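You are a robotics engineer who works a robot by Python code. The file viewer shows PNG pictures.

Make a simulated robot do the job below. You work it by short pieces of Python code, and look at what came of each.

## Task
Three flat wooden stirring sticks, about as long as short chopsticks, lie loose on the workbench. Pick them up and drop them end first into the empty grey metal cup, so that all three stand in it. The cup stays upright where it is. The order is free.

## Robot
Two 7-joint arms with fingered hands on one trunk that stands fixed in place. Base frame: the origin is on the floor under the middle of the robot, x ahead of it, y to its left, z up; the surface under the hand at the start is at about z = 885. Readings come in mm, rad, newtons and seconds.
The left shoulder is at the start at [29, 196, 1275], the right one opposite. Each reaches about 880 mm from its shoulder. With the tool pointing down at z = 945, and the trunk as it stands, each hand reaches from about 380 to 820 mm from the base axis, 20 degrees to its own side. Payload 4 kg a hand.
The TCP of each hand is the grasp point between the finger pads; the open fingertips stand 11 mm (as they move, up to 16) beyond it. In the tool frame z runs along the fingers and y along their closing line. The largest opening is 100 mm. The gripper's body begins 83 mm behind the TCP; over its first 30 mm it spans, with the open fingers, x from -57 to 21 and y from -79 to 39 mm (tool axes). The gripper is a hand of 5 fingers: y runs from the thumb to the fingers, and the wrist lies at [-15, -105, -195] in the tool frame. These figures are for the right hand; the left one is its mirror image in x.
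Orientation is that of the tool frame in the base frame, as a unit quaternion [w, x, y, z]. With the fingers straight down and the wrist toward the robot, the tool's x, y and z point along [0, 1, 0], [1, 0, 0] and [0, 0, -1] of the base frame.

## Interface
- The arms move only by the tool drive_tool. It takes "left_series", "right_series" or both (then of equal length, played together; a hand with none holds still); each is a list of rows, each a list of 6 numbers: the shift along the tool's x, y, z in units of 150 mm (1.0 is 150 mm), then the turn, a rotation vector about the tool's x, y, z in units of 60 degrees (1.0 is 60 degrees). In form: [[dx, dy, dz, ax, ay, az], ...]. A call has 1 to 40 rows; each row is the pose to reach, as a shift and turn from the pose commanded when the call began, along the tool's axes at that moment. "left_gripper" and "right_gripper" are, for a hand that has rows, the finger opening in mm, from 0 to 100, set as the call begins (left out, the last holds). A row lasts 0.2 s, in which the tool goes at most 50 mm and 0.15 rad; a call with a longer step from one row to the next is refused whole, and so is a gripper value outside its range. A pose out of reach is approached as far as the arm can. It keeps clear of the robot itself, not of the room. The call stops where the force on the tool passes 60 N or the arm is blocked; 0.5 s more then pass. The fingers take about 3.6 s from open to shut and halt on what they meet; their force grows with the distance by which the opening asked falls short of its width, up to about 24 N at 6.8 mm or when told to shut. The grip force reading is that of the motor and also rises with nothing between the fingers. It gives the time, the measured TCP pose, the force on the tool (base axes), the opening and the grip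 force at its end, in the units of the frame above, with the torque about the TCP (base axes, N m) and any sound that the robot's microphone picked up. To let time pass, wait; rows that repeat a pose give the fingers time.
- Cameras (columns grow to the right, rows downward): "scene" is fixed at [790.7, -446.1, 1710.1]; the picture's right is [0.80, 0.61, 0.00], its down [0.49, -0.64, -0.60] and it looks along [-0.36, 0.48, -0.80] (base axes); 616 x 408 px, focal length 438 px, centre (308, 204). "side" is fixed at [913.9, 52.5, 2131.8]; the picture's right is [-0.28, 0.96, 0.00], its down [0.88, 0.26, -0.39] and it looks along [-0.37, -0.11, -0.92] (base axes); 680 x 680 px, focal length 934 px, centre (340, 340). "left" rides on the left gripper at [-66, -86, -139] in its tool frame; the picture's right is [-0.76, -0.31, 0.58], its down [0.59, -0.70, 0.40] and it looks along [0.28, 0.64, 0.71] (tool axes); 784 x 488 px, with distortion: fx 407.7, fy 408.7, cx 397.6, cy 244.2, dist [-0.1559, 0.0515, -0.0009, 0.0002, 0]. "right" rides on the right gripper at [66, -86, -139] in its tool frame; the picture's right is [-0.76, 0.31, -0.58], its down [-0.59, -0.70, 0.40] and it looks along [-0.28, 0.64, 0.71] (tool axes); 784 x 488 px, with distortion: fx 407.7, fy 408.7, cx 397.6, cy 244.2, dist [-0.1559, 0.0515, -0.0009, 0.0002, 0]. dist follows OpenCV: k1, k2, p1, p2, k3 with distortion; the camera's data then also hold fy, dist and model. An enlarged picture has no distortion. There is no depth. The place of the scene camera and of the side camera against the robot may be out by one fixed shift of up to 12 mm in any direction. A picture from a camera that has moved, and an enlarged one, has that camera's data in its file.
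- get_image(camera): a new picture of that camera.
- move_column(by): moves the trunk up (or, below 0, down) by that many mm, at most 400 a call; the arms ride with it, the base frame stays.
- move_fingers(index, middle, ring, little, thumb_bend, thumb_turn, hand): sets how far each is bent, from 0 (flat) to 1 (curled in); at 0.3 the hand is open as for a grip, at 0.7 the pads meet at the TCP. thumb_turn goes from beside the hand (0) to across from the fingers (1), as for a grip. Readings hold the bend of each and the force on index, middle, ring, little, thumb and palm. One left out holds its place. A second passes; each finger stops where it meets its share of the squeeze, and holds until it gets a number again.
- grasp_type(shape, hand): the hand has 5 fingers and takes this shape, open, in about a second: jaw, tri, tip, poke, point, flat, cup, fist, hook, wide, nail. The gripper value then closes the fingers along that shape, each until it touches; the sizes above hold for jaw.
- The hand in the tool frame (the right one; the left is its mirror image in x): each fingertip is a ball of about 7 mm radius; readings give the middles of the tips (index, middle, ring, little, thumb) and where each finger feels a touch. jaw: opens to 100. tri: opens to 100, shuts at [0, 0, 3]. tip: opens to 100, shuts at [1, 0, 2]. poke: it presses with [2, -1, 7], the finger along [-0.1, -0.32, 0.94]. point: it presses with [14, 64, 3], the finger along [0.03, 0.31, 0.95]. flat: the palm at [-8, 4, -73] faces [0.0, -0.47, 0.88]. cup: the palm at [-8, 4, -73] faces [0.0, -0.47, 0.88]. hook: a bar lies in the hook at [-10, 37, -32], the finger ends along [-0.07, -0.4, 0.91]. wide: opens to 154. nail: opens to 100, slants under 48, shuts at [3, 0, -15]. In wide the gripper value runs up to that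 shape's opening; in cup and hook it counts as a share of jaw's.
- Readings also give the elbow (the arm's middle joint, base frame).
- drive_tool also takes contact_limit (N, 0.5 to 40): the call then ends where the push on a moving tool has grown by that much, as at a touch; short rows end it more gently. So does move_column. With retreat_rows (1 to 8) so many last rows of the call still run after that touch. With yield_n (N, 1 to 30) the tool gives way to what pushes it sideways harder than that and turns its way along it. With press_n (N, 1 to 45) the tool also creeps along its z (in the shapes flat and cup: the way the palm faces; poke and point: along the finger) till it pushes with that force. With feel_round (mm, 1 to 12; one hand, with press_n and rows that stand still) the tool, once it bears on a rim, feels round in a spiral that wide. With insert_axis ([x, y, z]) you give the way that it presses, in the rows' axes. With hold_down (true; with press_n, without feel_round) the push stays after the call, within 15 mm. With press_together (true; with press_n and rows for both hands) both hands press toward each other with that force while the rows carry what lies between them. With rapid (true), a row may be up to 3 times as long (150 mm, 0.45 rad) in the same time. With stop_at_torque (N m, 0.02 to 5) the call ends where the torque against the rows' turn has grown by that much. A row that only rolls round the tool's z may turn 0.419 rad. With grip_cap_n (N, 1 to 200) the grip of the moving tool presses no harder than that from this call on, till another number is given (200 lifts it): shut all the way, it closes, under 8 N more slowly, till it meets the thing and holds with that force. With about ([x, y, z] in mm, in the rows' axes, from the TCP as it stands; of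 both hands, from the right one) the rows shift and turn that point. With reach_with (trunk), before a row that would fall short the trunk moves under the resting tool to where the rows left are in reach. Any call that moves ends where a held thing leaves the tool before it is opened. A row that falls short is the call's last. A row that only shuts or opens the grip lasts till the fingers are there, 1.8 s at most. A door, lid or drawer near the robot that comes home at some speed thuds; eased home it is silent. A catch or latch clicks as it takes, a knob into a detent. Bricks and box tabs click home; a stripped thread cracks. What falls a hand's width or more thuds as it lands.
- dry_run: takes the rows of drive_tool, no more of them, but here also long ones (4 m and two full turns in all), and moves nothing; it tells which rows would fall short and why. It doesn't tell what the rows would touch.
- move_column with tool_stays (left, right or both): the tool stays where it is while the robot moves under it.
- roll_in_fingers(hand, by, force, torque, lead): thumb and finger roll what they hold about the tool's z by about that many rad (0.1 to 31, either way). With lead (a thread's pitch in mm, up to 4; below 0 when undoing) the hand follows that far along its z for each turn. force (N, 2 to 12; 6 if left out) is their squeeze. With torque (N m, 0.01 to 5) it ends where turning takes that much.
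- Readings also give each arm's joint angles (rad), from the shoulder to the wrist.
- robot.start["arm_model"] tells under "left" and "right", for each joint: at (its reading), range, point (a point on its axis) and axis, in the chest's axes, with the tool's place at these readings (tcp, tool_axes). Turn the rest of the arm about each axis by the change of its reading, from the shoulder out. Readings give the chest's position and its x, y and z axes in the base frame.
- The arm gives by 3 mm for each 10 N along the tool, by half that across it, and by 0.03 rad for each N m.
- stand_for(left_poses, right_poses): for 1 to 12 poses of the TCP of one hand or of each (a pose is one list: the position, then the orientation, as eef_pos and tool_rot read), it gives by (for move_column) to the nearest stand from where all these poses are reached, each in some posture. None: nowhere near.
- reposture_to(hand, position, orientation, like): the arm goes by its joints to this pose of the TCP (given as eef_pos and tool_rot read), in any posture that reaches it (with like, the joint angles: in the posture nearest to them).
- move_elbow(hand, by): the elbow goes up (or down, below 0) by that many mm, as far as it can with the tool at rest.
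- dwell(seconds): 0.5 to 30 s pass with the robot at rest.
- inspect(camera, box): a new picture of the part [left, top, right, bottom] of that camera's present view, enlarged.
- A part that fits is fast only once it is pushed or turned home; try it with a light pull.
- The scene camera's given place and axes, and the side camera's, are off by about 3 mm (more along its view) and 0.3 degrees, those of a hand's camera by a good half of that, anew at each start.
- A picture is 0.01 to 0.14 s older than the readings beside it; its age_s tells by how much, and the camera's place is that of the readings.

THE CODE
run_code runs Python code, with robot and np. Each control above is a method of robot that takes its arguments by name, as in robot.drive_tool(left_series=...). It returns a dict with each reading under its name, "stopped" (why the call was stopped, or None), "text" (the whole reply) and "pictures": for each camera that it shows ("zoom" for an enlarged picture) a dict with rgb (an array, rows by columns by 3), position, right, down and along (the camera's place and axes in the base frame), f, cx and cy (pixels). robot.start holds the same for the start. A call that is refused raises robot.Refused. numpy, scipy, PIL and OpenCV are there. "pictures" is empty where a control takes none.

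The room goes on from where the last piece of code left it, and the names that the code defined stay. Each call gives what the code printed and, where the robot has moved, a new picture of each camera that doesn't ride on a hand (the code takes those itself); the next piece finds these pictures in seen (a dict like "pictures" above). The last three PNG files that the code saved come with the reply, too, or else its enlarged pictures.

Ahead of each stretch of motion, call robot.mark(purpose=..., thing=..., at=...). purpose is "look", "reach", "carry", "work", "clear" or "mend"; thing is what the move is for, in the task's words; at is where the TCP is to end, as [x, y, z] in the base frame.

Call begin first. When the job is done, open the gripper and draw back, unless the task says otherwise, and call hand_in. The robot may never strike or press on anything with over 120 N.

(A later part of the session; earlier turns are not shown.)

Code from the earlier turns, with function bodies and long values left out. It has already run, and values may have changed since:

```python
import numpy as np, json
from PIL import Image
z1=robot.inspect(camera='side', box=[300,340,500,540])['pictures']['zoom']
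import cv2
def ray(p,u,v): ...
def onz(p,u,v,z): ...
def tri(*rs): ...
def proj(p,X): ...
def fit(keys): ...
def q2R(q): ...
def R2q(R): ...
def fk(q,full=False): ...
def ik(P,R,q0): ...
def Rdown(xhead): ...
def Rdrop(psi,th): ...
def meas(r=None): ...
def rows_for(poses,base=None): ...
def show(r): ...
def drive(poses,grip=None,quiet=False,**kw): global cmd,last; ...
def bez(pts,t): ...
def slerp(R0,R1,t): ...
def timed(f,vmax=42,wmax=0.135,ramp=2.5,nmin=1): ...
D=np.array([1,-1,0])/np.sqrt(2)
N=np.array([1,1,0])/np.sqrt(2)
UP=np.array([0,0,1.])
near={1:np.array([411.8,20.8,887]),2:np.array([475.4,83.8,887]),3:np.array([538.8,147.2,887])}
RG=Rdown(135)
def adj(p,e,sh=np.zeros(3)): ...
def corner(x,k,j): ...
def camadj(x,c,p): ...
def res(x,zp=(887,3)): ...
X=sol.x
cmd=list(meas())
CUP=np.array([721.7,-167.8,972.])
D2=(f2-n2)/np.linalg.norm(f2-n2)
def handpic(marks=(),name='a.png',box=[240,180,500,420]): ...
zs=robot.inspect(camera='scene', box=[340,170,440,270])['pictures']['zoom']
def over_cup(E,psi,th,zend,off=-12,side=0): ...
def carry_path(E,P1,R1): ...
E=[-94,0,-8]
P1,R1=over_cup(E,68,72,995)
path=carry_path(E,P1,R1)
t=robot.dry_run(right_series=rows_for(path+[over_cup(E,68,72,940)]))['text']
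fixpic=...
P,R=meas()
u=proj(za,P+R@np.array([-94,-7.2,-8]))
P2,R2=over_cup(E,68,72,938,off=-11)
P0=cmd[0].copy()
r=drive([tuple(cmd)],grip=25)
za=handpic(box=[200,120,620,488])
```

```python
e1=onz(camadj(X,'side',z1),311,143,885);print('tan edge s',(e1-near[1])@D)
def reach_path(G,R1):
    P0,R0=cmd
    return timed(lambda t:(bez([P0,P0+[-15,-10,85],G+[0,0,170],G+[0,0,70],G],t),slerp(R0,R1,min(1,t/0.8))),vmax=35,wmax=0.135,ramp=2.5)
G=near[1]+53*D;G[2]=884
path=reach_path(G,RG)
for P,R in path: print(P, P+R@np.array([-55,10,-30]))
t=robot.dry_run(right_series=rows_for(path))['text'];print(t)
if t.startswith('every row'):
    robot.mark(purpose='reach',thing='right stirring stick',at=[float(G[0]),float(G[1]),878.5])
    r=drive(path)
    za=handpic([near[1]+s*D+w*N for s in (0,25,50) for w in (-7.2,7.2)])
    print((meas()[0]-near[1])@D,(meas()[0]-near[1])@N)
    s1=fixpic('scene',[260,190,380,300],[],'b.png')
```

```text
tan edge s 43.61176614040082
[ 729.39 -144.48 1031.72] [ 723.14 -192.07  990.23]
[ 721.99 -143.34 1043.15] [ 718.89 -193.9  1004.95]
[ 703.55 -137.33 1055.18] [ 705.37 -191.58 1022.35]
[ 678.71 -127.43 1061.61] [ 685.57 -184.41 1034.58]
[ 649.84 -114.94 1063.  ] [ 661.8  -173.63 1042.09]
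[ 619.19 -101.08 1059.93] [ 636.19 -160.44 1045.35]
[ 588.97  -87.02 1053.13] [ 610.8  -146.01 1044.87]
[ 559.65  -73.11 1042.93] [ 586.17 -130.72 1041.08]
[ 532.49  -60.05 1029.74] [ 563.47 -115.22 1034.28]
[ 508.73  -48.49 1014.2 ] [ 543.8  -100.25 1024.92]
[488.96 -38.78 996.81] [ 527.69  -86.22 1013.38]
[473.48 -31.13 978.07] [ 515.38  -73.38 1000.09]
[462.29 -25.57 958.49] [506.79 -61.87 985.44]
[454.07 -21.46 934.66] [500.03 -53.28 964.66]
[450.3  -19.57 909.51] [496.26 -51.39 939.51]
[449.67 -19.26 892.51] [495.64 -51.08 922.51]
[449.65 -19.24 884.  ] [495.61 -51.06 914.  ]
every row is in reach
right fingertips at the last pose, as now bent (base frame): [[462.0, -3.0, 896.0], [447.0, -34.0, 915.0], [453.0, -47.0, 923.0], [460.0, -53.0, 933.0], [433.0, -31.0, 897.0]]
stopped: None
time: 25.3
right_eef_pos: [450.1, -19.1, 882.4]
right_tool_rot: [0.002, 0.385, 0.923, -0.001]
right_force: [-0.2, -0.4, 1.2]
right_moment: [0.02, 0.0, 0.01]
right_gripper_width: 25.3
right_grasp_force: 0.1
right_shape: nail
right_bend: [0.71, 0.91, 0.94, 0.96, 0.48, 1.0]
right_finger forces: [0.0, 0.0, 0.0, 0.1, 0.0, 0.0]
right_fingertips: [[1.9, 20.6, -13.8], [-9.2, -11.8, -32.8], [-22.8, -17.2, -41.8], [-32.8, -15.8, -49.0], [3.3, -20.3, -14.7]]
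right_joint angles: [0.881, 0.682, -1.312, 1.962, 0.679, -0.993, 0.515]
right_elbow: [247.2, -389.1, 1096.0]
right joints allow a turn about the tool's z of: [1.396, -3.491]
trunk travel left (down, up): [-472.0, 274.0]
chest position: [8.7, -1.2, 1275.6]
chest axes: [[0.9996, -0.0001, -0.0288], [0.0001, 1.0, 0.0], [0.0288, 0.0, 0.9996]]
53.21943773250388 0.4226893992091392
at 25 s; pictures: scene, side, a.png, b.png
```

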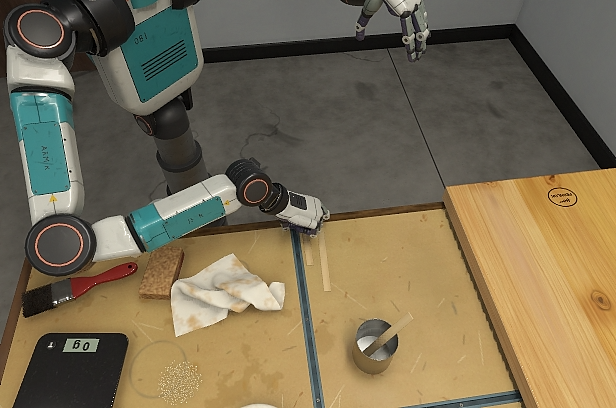

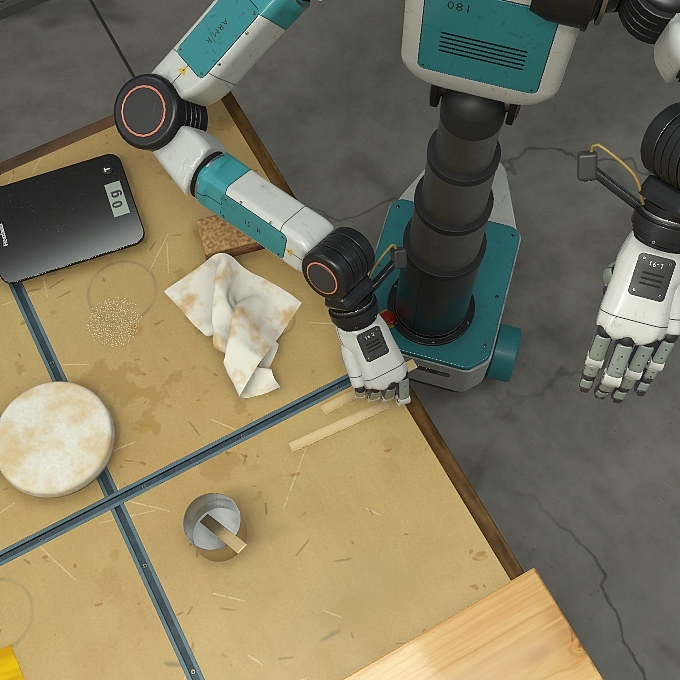

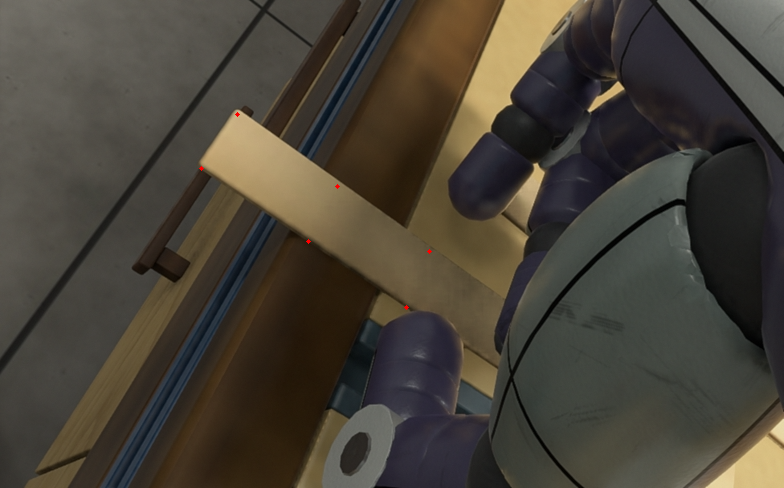

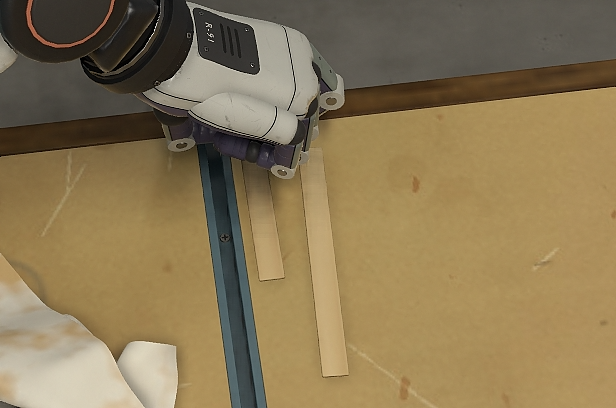

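```python
def pinch_lift(thing,R):
    r=drive([tuple(cmd)]*5,press_n=3,quiet=True);print(r['right_eef_pos'],r['right_force'],r['right_finger forces'],r.get('right_touch'))
    r=drive([tuple(cmd)]*8,grip=0,grip_cap_n=5,press_n=3,quiet=True);print(r['stopped'],r['right_eef_pos'],r['right_force'],r['right_gripper_width'],r['right_finger forces'],r.get('right_touch'))
    ff=r['right_finger forces']
    if 5<r['right_gripper_width']<10 and ff[0]>3 and ff[4]>3:
        robot.mark(purpose='carry',thing=thing,at=[731.,-145.,1025.])
        P0=cmd[0].copy()
        r=drive([(P0+UP*8*i,R) for i in range(1,5)])
    else: print('NOT LIFTED')
pinch_lift('right stirring stick',RG)
za=handpic()
s1=fixpic('scene',[260,190,380,300],[],'b.png')
```

```text
[451.0, -18.8, 879.4] [0.2, 0.7, 3.2] [3.1, 0.0, 0.0, 0.0, 0.0, 0.0] [[5.8, 19.5, -6.5], None, None, None, None]
None [448.9, -20.1, 878.0] [-1.4, -1.3, 3.5] 6.5 [6.8, 0.0, 0.0, 0.1, 7.4, 0.0] [[0.8, 8.3, -7.4], None, None, None, [-0.9, -8.2, -6.9]]
stopped: None
time: 30.7
right_eef_pos: [450.6, -18.7, 910.2]
right_tool_rot: [-0.001, 0.381, 0.925, 0.001]
right_force: [0.1, -0.3, -0.3]
right_moment: [0.03, -0.01, -0.02]
right_gripper_width: 6.1
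right_grasp_force: 5.0
right_shape: nail
right_bend: [0.76, 1.0, 1.0, 1.0, 0.47, 1.0]
right_finger forces: [4.9, 0.0, 0.0, 0.1, 5.0, 0.0]
right_fingertips: [[4.2, 10.0, -14.9], [-7.3, -16.5, -46.8], [-23.0, -19.8, -51.5], [-32.0, -17.9, -59.8], [2.9, -13.3, -13.1]]
right_touch: [[0.4, 7.9, -7.9], -, -, -, [-0.6, -6.8, -7.1]]
right_joint angles: [0.916, 0.695, -1.288, 2.002, 0.738, -1.035, 0.506]
right_elbow: [251.7, -392.4, 1105.8]
right joints allow a turn about the tool's z of: [1.396, -3.491]
trunk travel left (down, up): [-472.0, 274.0]
chest position: [8.7, -1.2, 1275.6]
chest axes: [[0.9996, -0.0001, -0.0288], [0.0001, 1.0, 0.0], [0.0288, 0.0, 0.9996]]
at 31 s; pictures: scene, side, a.png, b.png
```

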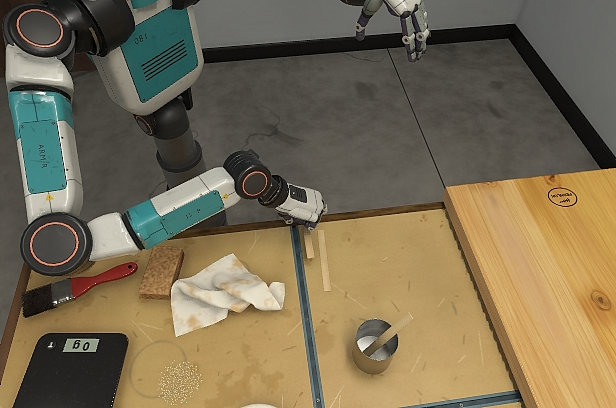

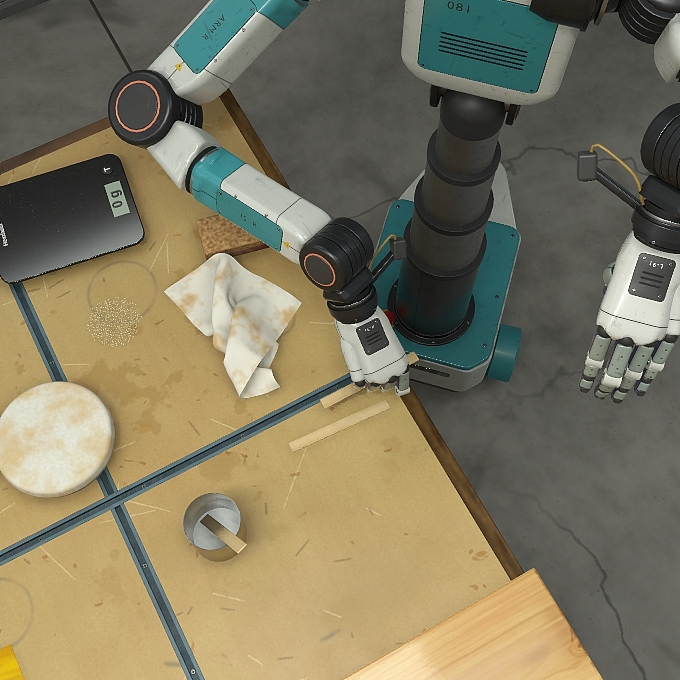

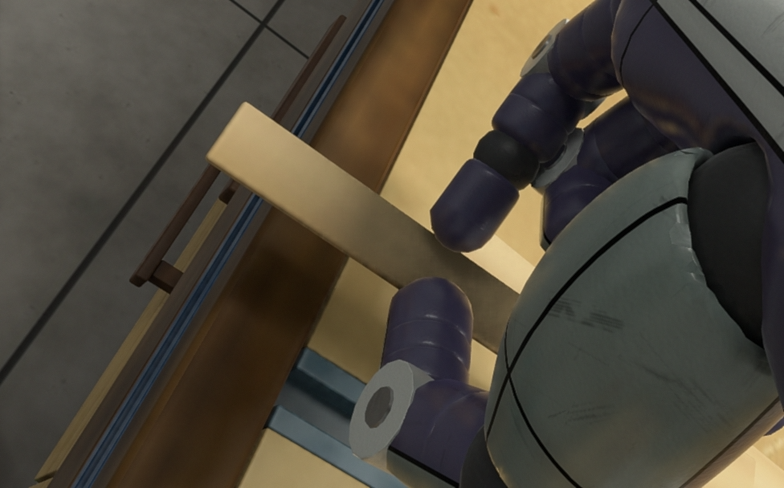

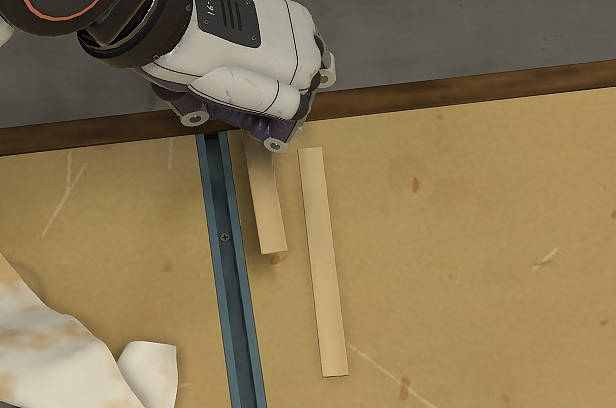

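```python
s1=fixpic('scene',[335,300,425,380],[],'b.png');s2=fixpic('side',[170,480,260,570],[],'c.png')
```

```text
at 31 s; pictures: b.png, c.png
```

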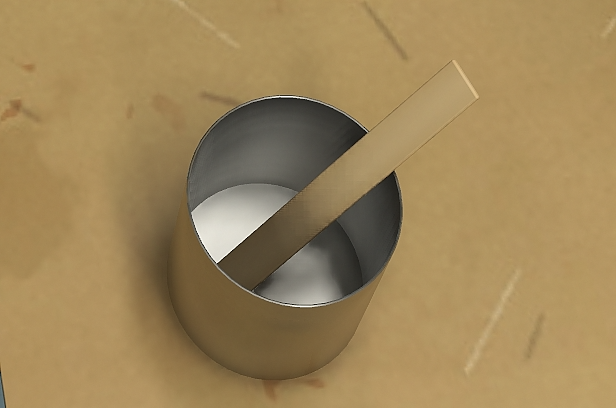

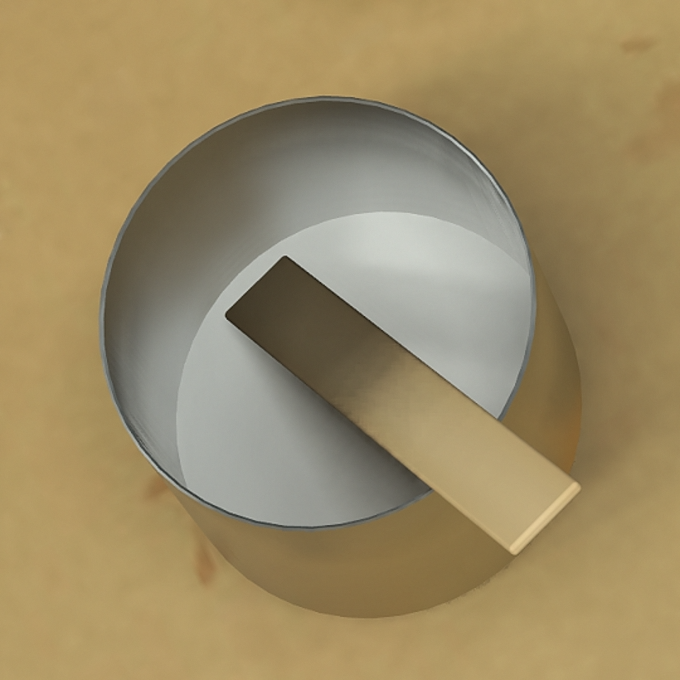

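```python
top=tri(ray(s1,467,78),ray(s2,547,519));bot=onz(s2,255,286,889);print(top,bot,np.linalg.norm(top[0]-bot),np.degrees(np.arctan2(*(top[0]-bot)[[1,0]])))
PSI=62;u=np.array([np.cos(np.radians(PSI)),np.sin(np.radians(PSI)),0]);v=np.array([-u[1],u[0],0])
print([( (p-CUP)@u,(p-CUP)@v) for p in (top[0],bot)])
E=[-96,0.5,-8]
P1,R1=over_cup(E,PSI,72,997,off=-9,side=17)
path=carry_path(E,P1,R1)
t=robot.dry_run(right_series=rows_for(path+[over_cup(E,PSI,72,936,off=-9,side=17)]))['text'];print(t)
def segd(a,b,c,d):
    s=np.linspace(0,1,40)[:,None];A=a+(b-a)*s;B=c+(d-c)*s
    return np.linalg.norm(A[:,None]-B[None],axis=2).min()
cl=min(segd(P,P+R@np.array(E),top[0],bot) for P,R in path);print('clear',cl)
if t.startswith('every row') and cl>25:
    r=drive(path)
    P,R=meas();B=[P+R@(np.array(E)+[0,w,0]) for w in (-7.2,7.2)]
    print([((b-CUP)@u,(b-CUP)@v) for b in B])
    za=handpic(B,box=[200,120,620,488])
    s2=fixpic('side',[130,430,290,590],B+[CUP],'c.png')
```

```text
(array([ 749.01, -114.74, 1011.73]), [np.float64(0.06535852218879393), np.float64(0.06535852218880132)]) [ 707.34 -195.77  889.  ] 152.85352237820936 62.780738990221785
[(np.float64(59.669948995771506), np.float64(0.7929444817814725)), (np.float64(-31.43401574325284), np.float64(-0.4485574360829991))]
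[449.2  -20.23 916.24] [515.74 -89.65 921.85] 220
[451.51 -21.2  928.87] [514.5  -94.08 929.57] 220
[458.93 -24.34 948.02] [ 516.22 -101.48  941.07] 216
[470.59 -29.28 967.15] [ 521.8  -109.51  952.28] 208
[485.9  -35.76 985.95] [ 530.72 -117.89  963.03] 197
[ 504.27  -43.53 1004.11] [ 542.5  -126.34  973.1 ] 184
[ 525.12  -52.35 1021.32] [ 556.64 -134.6   982.32] 168
[ 547.85  -61.97 1037.28] [ 572.65 -142.44  990.47] 151
[ 571.9   -72.15 1051.68] [ 590.05 -149.62  997.38] 133
[ 596.66  -82.63 1064.2 ] [ 608.33 -155.95 1002.82] 114
[ 621.56  -93.16 1074.54] [ 627.01 -161.24 1006.6 ] 95
[ 646.   -103.51 1082.39] [ 645.58 -165.31 1008.5 ] 76
[ 669.4  -113.41 1087.45] [ 663.55 -168.   1008.29] 58
[ 691.18 -122.63 1089.4 ] [ 680.41 -169.16 1005.74] 41
[ 706.1  -128.94 1088.64] [ 692.   -168.96 1002.15] 30
[ 715.23 -132.8  1087.  ] [ 699.12 -168.28  998.9 ] 23
[ 719.52 -134.62 1085.83] [ 702.46 -167.77  997.  ] 19
every row is in reach
right fingertips at the last pose, as now bent (base frame): [[724.0, -150.0, 1032.0], [685.0, -168.0, 1030.0], [677.0, -174.0, 1017.0], [674.0, -184.0, 1011.0], [704.0, -138.0, 1030.0]]
clear 49.28160131590333
stopped: None
time: 34.6
right_eef_pos: [721.5, -133.2, 1083.6]
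right_tool_rot: [-0.303, 0.695, 0.415, 0.503]
right_force: [0.4, -0.7, -0.4]
right_moment: [0.01, 0.03, 0.01]
right_gripper_width: 6.1
right_grasp_force: 4.7
right_shape: nail
right_bend: [0.76, 1.0, 1.0, 1.0, 0.47, 1.0]
right_finger forces: [4.9, 0.0, 0.1, 0.0, 4.9, 0.0]
right_fingertips: [[4.2, 10.0, -14.9], [-7.3, -16.5, -46.8], [-23.0, -19.8, -51.5], [-32.0, -17.9, -59.8], [2.9, -13.3, -13.1]]
right_touch: [[-0.7, 8.1, -8.1], -, -, -, [-1.0, -7.7, -6.6]]
right_joint angles: [0.763, 0.564, -0.599, 1.459, 0.756, -0.515, 1.44]
right_elbow: [246.1, -363.5, 1070.8]
right joints allow a turn about the tool's z of: [2.094, -1.571]
trunk travel left (down, up): [-472.0, 274.0]
chest position: [8.9, -0.8, 1275.9]
chest axes: [[0.9996, -0.0001, -0.029], [0.0001, 1.0, -0.0001], [0.029, 0.0001, 0.9996]]
[(np.float64(-6.928312568509871), np.float64(23.552868069181464)), (np.float64(-6.969108018579202), np.float64(9.153023349148626))]
at 35 s; pictures: scene, side, a.png, c.png
```

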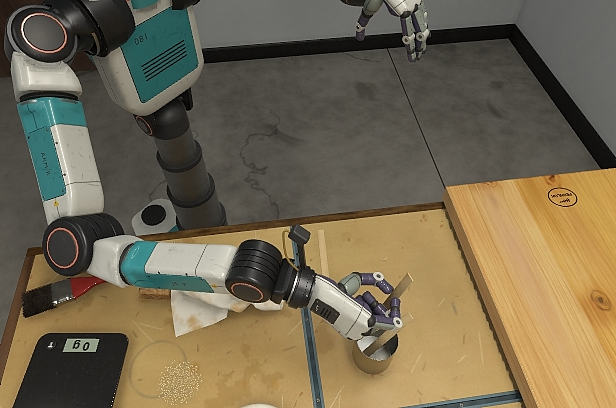

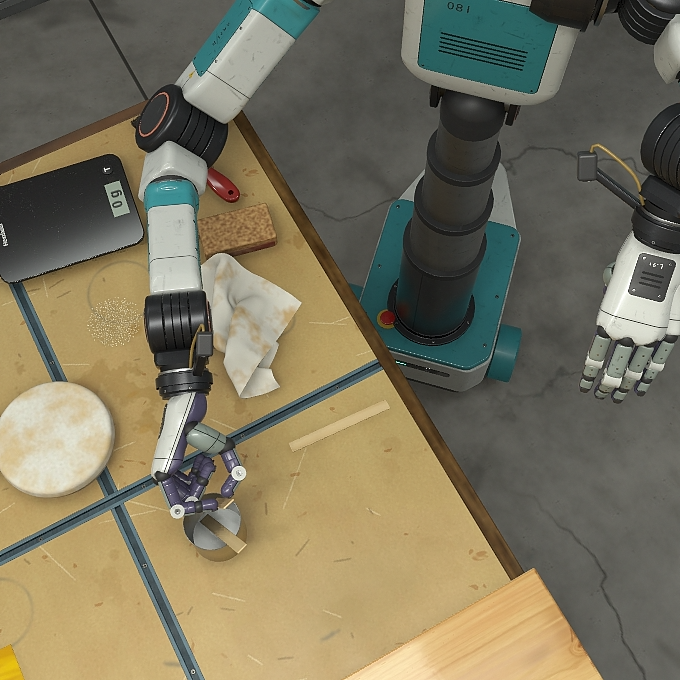

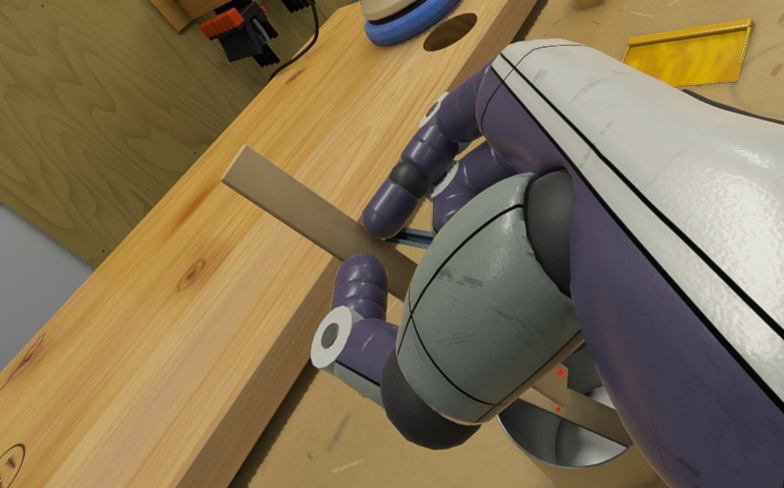

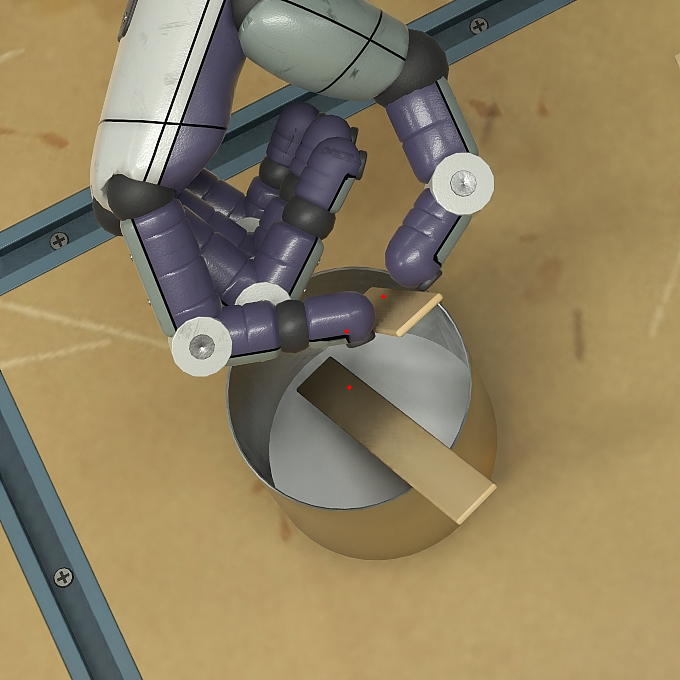

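```python
def lower_drop(thing,z=1025,shift=(0,0,0)):
    P0=cmd[0].copy();R=cmd[1];d=np.array(shift,float)+UP*(z-meas()[0][2])
    r=drive([(P0+d*a,R) for a in (.2,.5,.78,.94,1)],quiet=True);print(r['stopped'],r['right_eef_pos'],r['right_force'],r['right_finger forces'])
    assert not r['stopped'] and np.linalg.norm(r['right_force'])<3
    robot.mark(purpose='clear',thing=thing,at=[float(v) for v in cmd[0]])
    r=drive([tuple(cmd)],grip=25)
lower_drop('right stirring stick')
s1=fixpic('scene',[290,220,450,380],[],'b.png');s2=fixpic('side',[160,470,270,580],[],'c.png')
s3=fixpic('side',[275,370,405,480],[near[2]+s*D2 for s in (0,149.3)],'a.png')
```

```text
None [721.7, -132.7, 1024.2] [0.3, 0.1, 0.2] [4.9, 0.0, 0.0, 0.0, 4.9, 0.0]
stopped: None
time: 37.5
right_eef_pos: [722.0, -132.7, 1024.3]
right_tool_rot: [-0.303, 0.695, 0.416, 0.502]
right_force: [0.7, -0.5, 0.4]
right_mean force: [0.11, 0.03, -0.11]
right_moment: [0.02, 0.01, 0.01]
right_gripper_width: 25.2
right_grasp_force: 0.0
right_shape: nail
right_bend: [0.71, 0.92, 0.94, 0.97, 0.47, 1.0]
right_finger forces: [0.1, 0.0, 0.0, 0.1, 0.0, 0.0]
right_fingertips: [[2.0, 20.3, -14.0], [-8.3, -13.7, -33.9], [-22.6, -17.4, -42.1], [-33.5, -15.8, -50.5], [2.8, -21.1, -15.1]]
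right_joint angles: [0.709, 0.539, -0.635, 1.361, 0.791, -0.377, 1.363]
right_elbow: [240.8, -355.0, 1054.6]
right joints allow a turn about the tool's z of: [1.92, -1.222]
trunk travel left (down, up): [-472.0, 274.0]
chest position: [8.9, -0.9, 1275.9]
chest axes: [[0.9996, -0.0001, -0.029], [0.0001, 1.0, 0.0], [0.029, 0.0, 0.9996]]
at 37 s; pictures: scene, side, b.png, c.png, a.png
```

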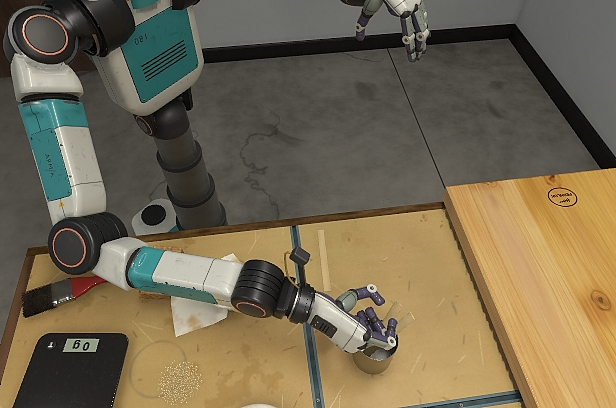

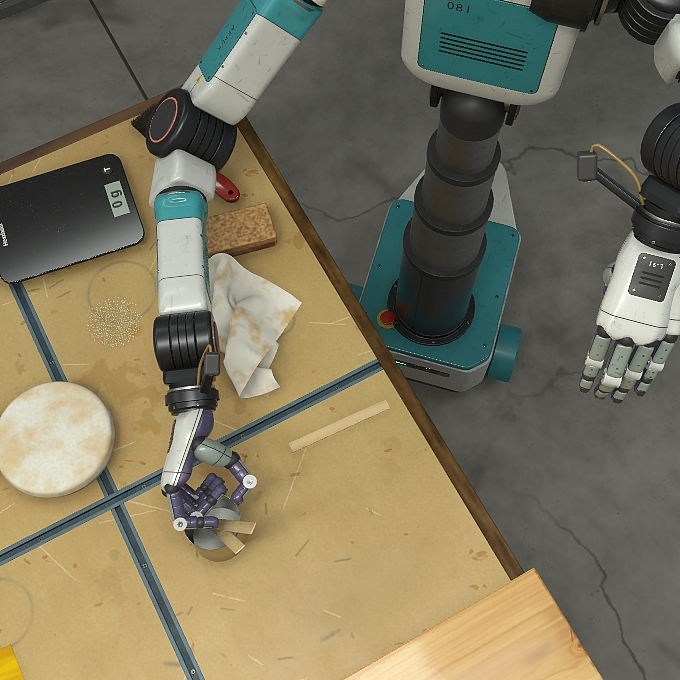

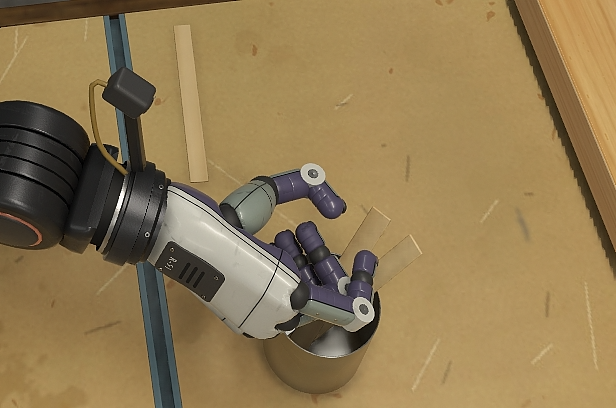

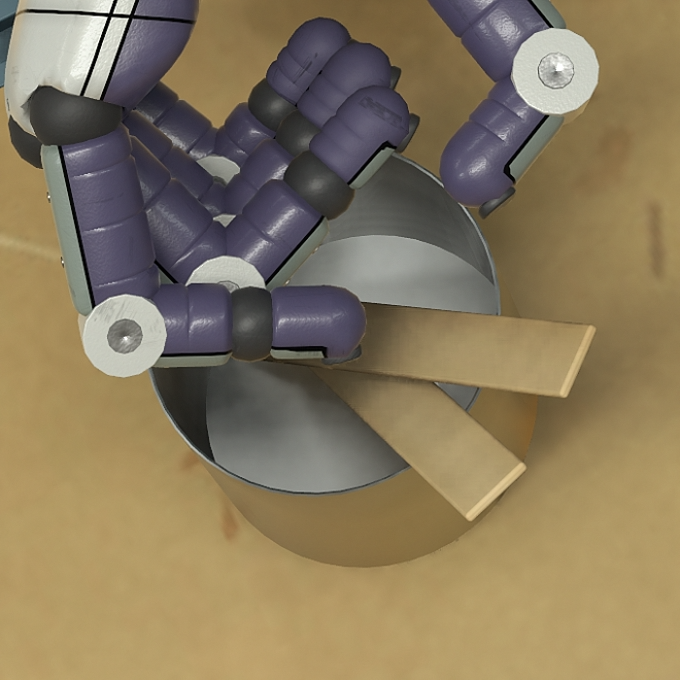

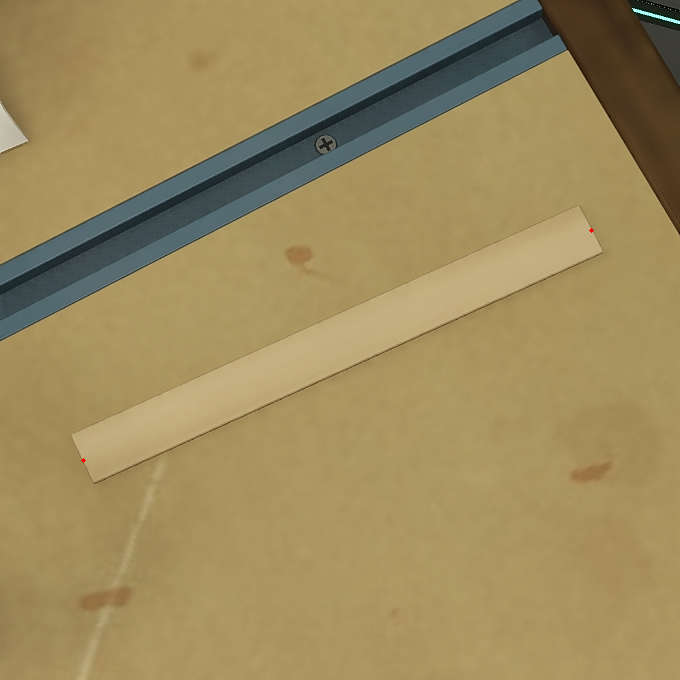

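```python
N2=np.array([-D2[1],D2[0],0]);RG2=Rdown(180-48.2)
G=near[2]+53*D2;G[2]=884
P0,R0=cmd
path=timed(lambda t:(bez([P0,P0+[-10,-15,95],G+[0,0,170],G+[0,0,70],G],t),slerp(R0,RG2,min(1,t/0.8))),vmax=35,wmax=0.135,ramp=2.5)
t=robot.dry_run(right_series=rows_for(path))['text'];print(t)
if t.startswith('every row'):
    robot.mark(purpose='reach',thing='last stirring stick',at=[float(G[0]),float(G[1]),878.5])
    r=drive(path)
    za=handpic([near[2]+s*D2+w*N2 for s in (0,25,50) for w in (-7.2,7.2)])
    print((meas()[0]-near[2])@D2,(meas()[0]-near[2])@N2)
    s1=fixpic('scene',[330,290,430,380],[],'b.png');s2=fixpic('side',[170,480,265,575],[],'c.png')
```

```text
every row is in reach
right fingertips at the last pose, as now bent (base frame): [[533.0, -26.0, 897.0], [515.0, -56.0, 917.0], [522.0, -70.0, 925.0], [529.0, -76.0, 934.0], [501.0, -53.0, 898.0]]
stopped: None
time: 41.4
right_eef_pos: [518.3, -41.2, 883.1]
right_tool_rot: [-0.002, 0.408, 0.913, -0.002]
right_force: [0.4, -0.1, 0.4]
right_moment: [0.0, -0.04, 0.01]
right_gripper_width: 25.2
right_grasp_force: 0.0
right_shape: nail
right_bend: [0.71, 0.91, 0.94, 0.96, 0.47, 1.0]
right_finger forces: [0.0, 0.0, 0.1, 0.1, 0.0, 0.0]
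right_fingertips: [[2.0, 20.3, -14.0], [-7.7, -12.2, -33.1], [-22.8, -16.3, -40.6], [-33.0, -16.7, -49.2], [3.2, -19.6, -14.1]]
right_joint angles: [0.995, 0.656, -1.346, 1.745, 0.834, -0.894, 0.421]
right_elbow: [272.0, -381.0, 1116.7]
right joints allow a turn about the tool's z of: [2.793, -2.967]
trunk travel left (down, up): [-472.0, 274.0]
chest position: [8.8, -0.8, 1275.8]
chest axes: [[0.9996, -0.0001, -0.029], [0.0001, 1.0, 0.0], [0.029, 0.0, 0.9996]]
52.58163039977696 1.0191003796007259
at 41 s; pictures: scene, side, a.png, b.png, c.png
```

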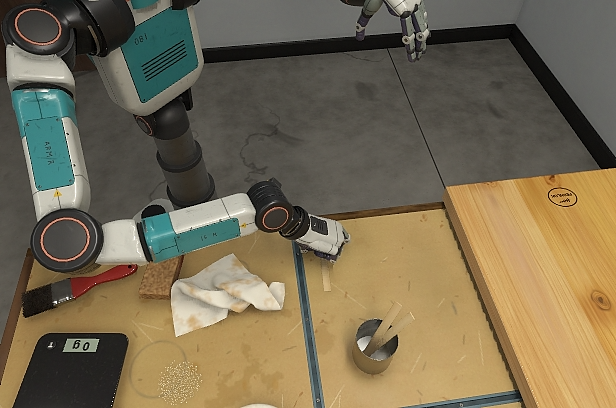

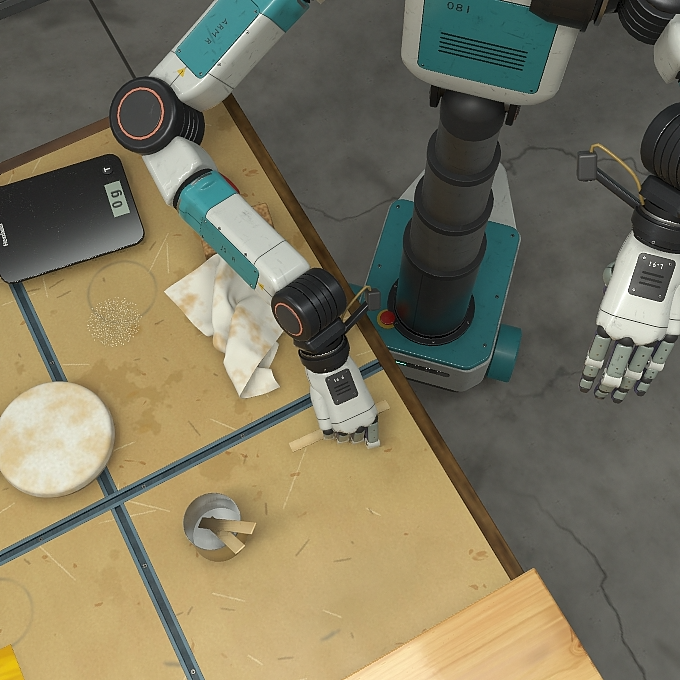

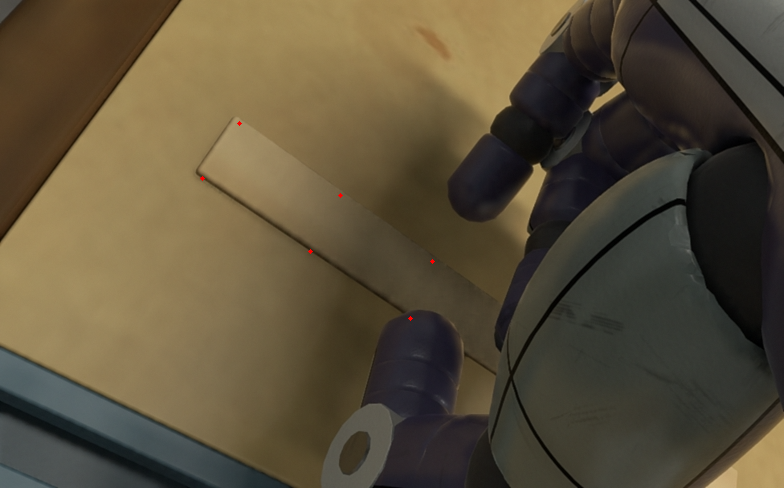

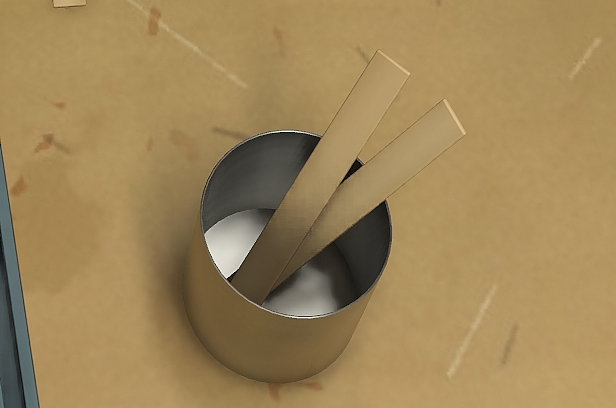

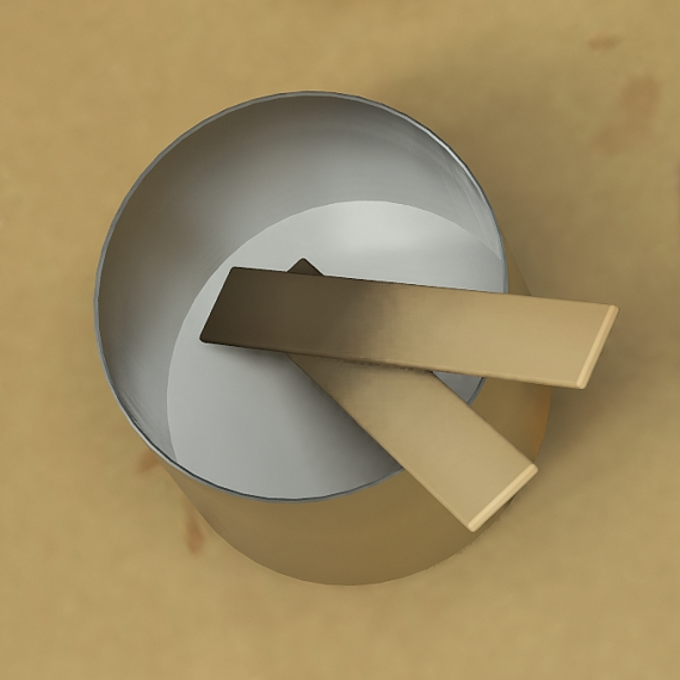

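```python
inA=(tri(ray(s1,455,117),ray(s2,504,498))[0],onz(s2,274,287,889));inB=(tri(ray(s1,394,62),ray(s2,599,347))[0],onz(s2,216,304,889))
for a in (inA,inB): print(a,[((p-CUP)@u,(p-CUP)@v) for p in a])
pinch_lift('last stirring stick',RG2)
za=handpic()
s1=fixpic('scene',[270,200,390,310],[],'b.png')
```

```text
(array([ 751.25, -116.09, 1015.55]), array([ 708.45, -188.97,  889.  ])) [(np.float64(59.53187495920558), np.float64(-1.8188371955250844)), (np.float64(-24.91041746022138), np.float64(1.7561918644688932))]
(array([ 722.51, -109.45, 1012.28]), array([ 714.5 , -198.24,  889.  ])) [(np.float64(51.90431971718403), np.float64(26.679833004044696)), (np.float64(-30.258107552132778), np.float64(-7.935487501946591))]
[518.9, -40.1, 878.4] [2.4, 0.4, 3.2] [3.0, 0.0, 0.1, 0.1, 0.1, 0.1] [[6.1, 19.2, -6.0], None, None, None, None]
None [517.5, -40.2, 879.3] [-1.5, -0.2, 3.7] 6.5 [6.4, 0.1, 0.0, 0.0, 6.8, 0.0] [[0.7, 8.3, -8.7], None, None, None, [-1.4, -6.7, -6.6]]
stopped: None
time: 46.7
right_eef_pos: [518.9, -39.1, 910.4]
right_tool_rot: [-0.002, 0.409, 0.912, 0.0]
right_force: [0.6, -0.2, -0.4]
right_moment: [0.0, -0.01, 0.02]
right_gripper_width: 6.0
right_grasp_force: 5.1
right_shape: nail
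right_bend: [0.76, 1.0, 1.0, 1.0, 0.47, 1.0]
right_finger forces: [4.9, 0.1, 0.0, 0.0, 4.9, 0.0]
right_fingertips: [[3.7, 10.1, -14.8], [-7.8, -15.8, -45.8], [-22.3, -19.2, -51.9], [-31.5, -17.4, -61.5], [3.2, -14.1, -13.4]]
right_touch: [[-0.8, 8.0, -8.5], -, -, -, [-1.0, -6.4, -7.2]]
right_joint angles: [1.028, 0.67, -1.321, 1.791, 0.866, -0.948, 0.426]
right_elbow: [274.9, -388.2, 1124.9]
right joints allow a turn about the tool's z of: [2.618, -2.967]
trunk travel left (down, up): [-472.0, 274.0]
chest position: [8.9, -0.9, 1275.8]
chest axes: [[0.9996, -0.0001, -0.029], [0.0001, 1.0, 0.0], [0.029, 0.0, 0.9996]]
at 47 s; pictures: scene, side, a.png, b.png
```

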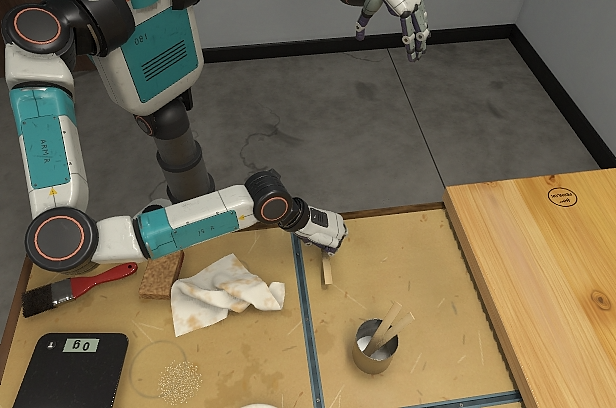

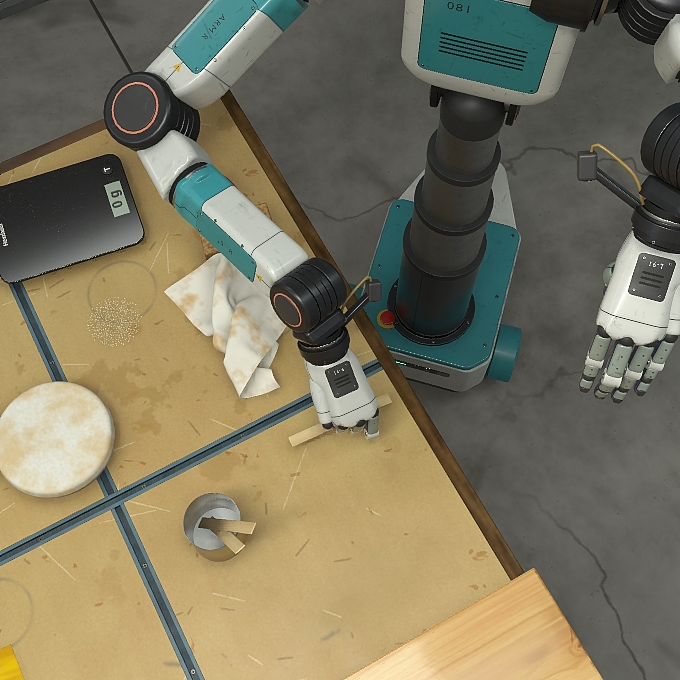

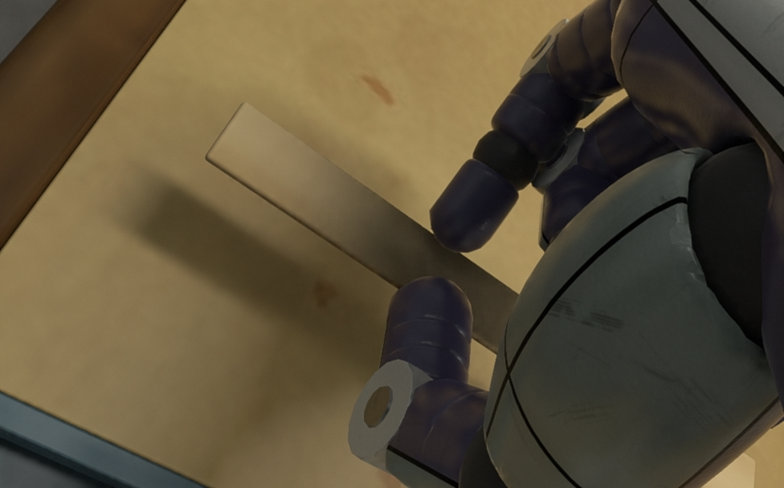

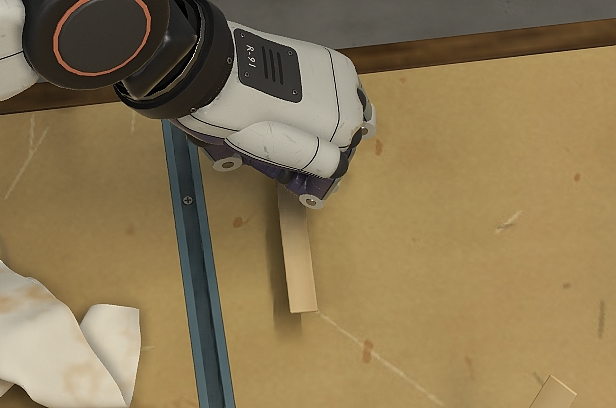

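```python
E=[-97,0.5,-10.5]
P1,R1=over_cup(E,PSI,72,999,off=-9,side=-17)
path=carry_path(E,P1,R1)
t=robot.dry_run(right_series=rows_for(path+[over_cup(E,PSI,72,936,off=-9,side=-17)]))['text'];print(t)
cl=min(segd(P,P+R@np.array(E),*a) for P,R in path for a in (inA,inB));print('clear',cl)
if t.startswith('every row') and cl>25:
    r=drive(path)
    P,R=meas();B=[P+R@(np.array(E)+[0,w,0]) for w in (-7.2,7.2)]
    print([((b-CUP)@u,(b-CUP)@v) for b in B])
    za=handpic(B,box=[200,120,620,488])
    s2=fixpic('side',[130,430,290,590],B+[CUP],'c.png')
```

```text
[517.76 -40.32 917.54] [ 581.06 -114.12  925.59] 151
[519.75 -41.24 930.18] [ 579.46 -118.34  933.21] 151
[526.15 -44.2  949.36] [ 580.14 -125.33  944.56] 148
[536.2  -48.86 968.55] [ 584.14 -132.86  955.67] 142
[549.4  -54.97 987.41] [ 591.02 -140.65  966.32] 133
[ 565.23  -62.3  1005.65] [ 600.37 -148.46  976.31] 123
[ 583.21  -70.62 1022.95] [ 611.78 -156.04  985.45] 111
[ 602.81  -79.69 1039.  ] [ 624.83 -163.16  993.53] 97
[ 623.54  -89.29 1053.48] [ 639.1  -169.63 1000.35] 83
[ 644.88  -99.17 1066.09] [ 654.17 -175.24 1005.71] 68
[ 666.35 -109.11 1076.52] [ 669.63 -179.83 1009.38] 53
[ 687.42 -118.86 1084.44] [ 685.05 -183.22 1011.15] 40
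[ 707.59 -128.21 1089.56] [ 700.01 -185.28 1010.79] 28
[ 726.37 -136.9  1091.55] [ 714.06 -185.87 1008.07] 20
[ 739.23 -142.85 1090.81] [ 723.74 -185.27 1004.32] 18
[ 747.1  -146.5  1089.18] [ 729.69 -184.35 1000.96] 18
[ 750.8  -148.21 1088.01] [ 732.48 -183.73  999.  ] 19
every row is in reach
right fingertips at the last pose, as now bent (base frame): [[755.0, -164.0, 1032.0], [717.0, -181.0, 1030.0], [709.0, -189.0, 1018.0], [706.0, -200.0, 1012.0], [735.0, -153.0, 1031.0]]
clear 50.557566503304386
stopped: None
time: 50.5
right_eef_pos: [752.3, -149.0, 1086.6]
right_tool_rot: [-0.304, 0.693, 0.419, 0.502]
right_force: [0.3, 0.0, 0.9]
right_moment: [-0.01, -0.01, 0.0]
right_gripper_width: 6.0
right_grasp_force: 5.1
right_shape: nail
right_bend: [0.76, 1.0, 1.0, 1.0, 0.47, 1.0]
right_finger forces: [4.8, 0.0, 0.0, 0.0, 4.8, 0.0]
right_fingertips: [[3.7, 10.1, -14.8], [-7.8, -15.8, -45.8], [-22.3, -19.2, -51.9], [-31.5, -17.4, -61.5], [3.2, -14.1, -13.4]]
right_touch: [[-1.2, 7.9, -7.5], -, -, -, [-1.1, -7.3, -6.7]]
right_joint angles: [0.881, 0.567, -0.696, 1.288, 0.948, -0.433, 1.302]
right_elbow: [270.4, -364.8, 1096.5]
right joints allow a turn about the tool's z of: [1.745, -0.175]
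trunk travel left (down, up): [-472.0, 274.0]
chest position: [9.0, -0.9, 1275.6]
chest axes: [[0.9996, -0.0001, -0.0292], [0.0001, 1.0, 0.0], [0.0292, 0.0, 0.9996]]
[(np.float64(-9.250660146561133), np.float64(-11.673754081438704)), (np.float64(-9.164323860143956), np.float64(-26.073492049859826))]
at 51 s; pictures: scene, side, a.png, c.png
```

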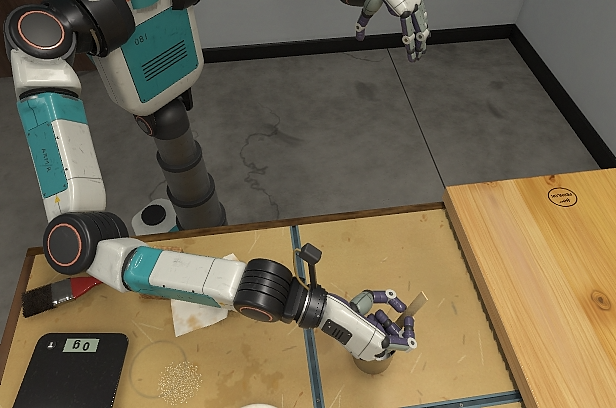

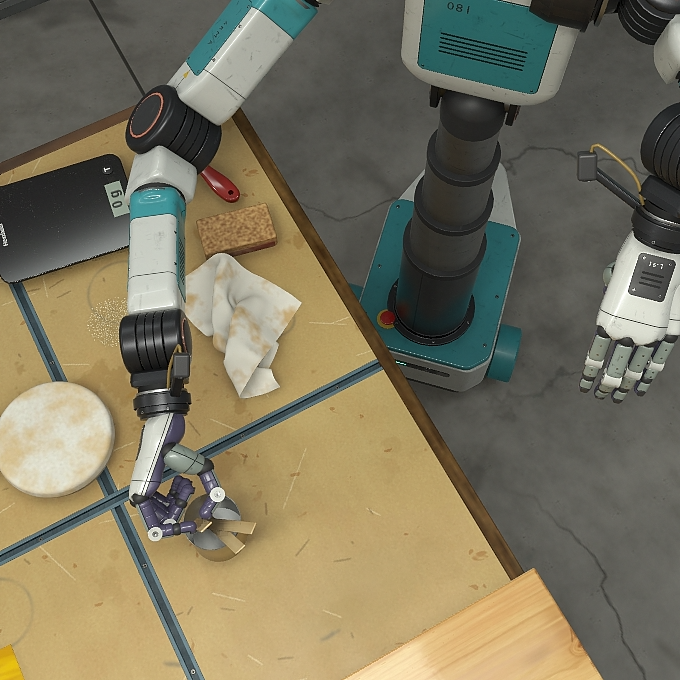

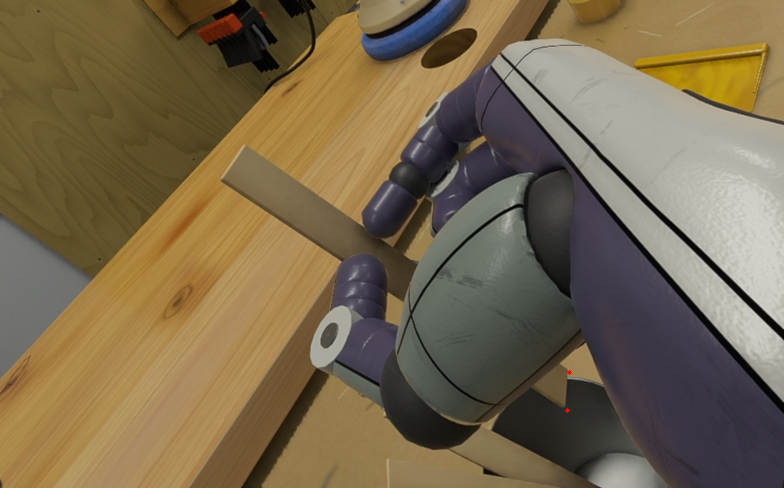

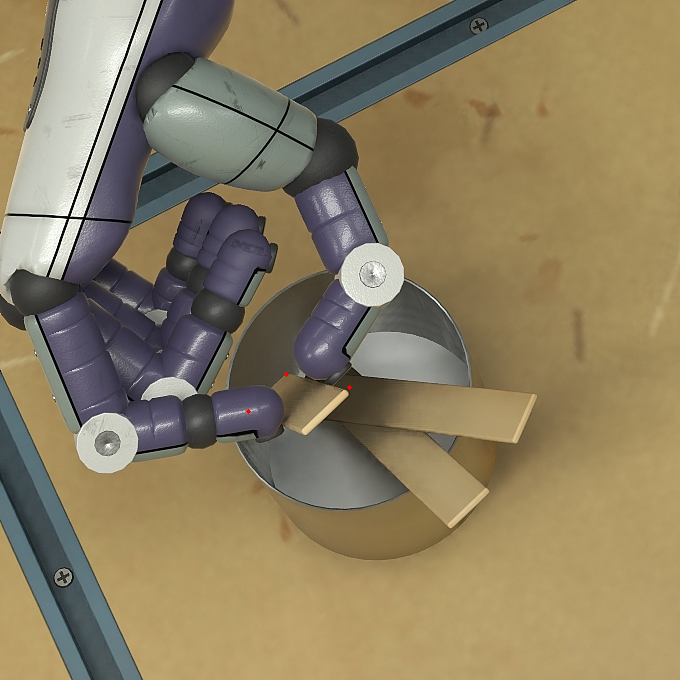

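```python
lower_drop('last stirring stick',shift=2*v)
za=handpic(box=[200,120,620,488])
s1=fixpic('scene',[310,270,450,390],[],'b.png');s2=fixpic('side',[160,470,270,580],[],'c.png')
```

```text
None [751.4, -146.7, 1025.0] [-0.5, -0.2, 0.6] [4.8, 0.0, 0.1, 0.0, 4.8, 0.0]
stopped: None
time: 53.4
right_eef_pos: [751.5, -147.1, 1025.0]
right_tool_rot: [-0.303, 0.693, 0.42, 0.502]
right_force: [-0.1, 0.4, -0.1]
right_mean force: [-0.07, -0.01, 0.14]
right_moment: [0.0, 0.01, -0.01]
right_gripper_width: 25.2
right_grasp_force: 0.0
right_shape: nail
right_bend: [0.71, 0.91, 0.94, 0.96, 0.47, 1.0]
right_finger forces: [0.1, 0.1, 0.1, 0.0, 0.0, 0.1]
right_fingertips: [[2.0, 19.7, -13.6], [-9.0, -11.9, -32.2], [-24.4, -17.4, -42.8], [-33.4, -16.4, -50.4], [3.0, -21.8, -14.8]]
right_joint angles: [0.846, 0.555, -0.784, 1.185, 1.058, -0.279, 1.19]
right_elbow: [265.6, -358.0, 1084.1]
right joints allow a turn about the tool's z of: [1.571, 0.0]
trunk travel left (down, up): [-472.0, 274.0]
chest position: [8.9, -0.9, 1275.7]
chest axes: [[0.9996, -0.0001, -0.0291], [0.0001, 1.0, 0.0], [0.0291, 0.0, 0.9996]]
at 53 s; pictures: scene, side, a.png, b.png, c.png
```

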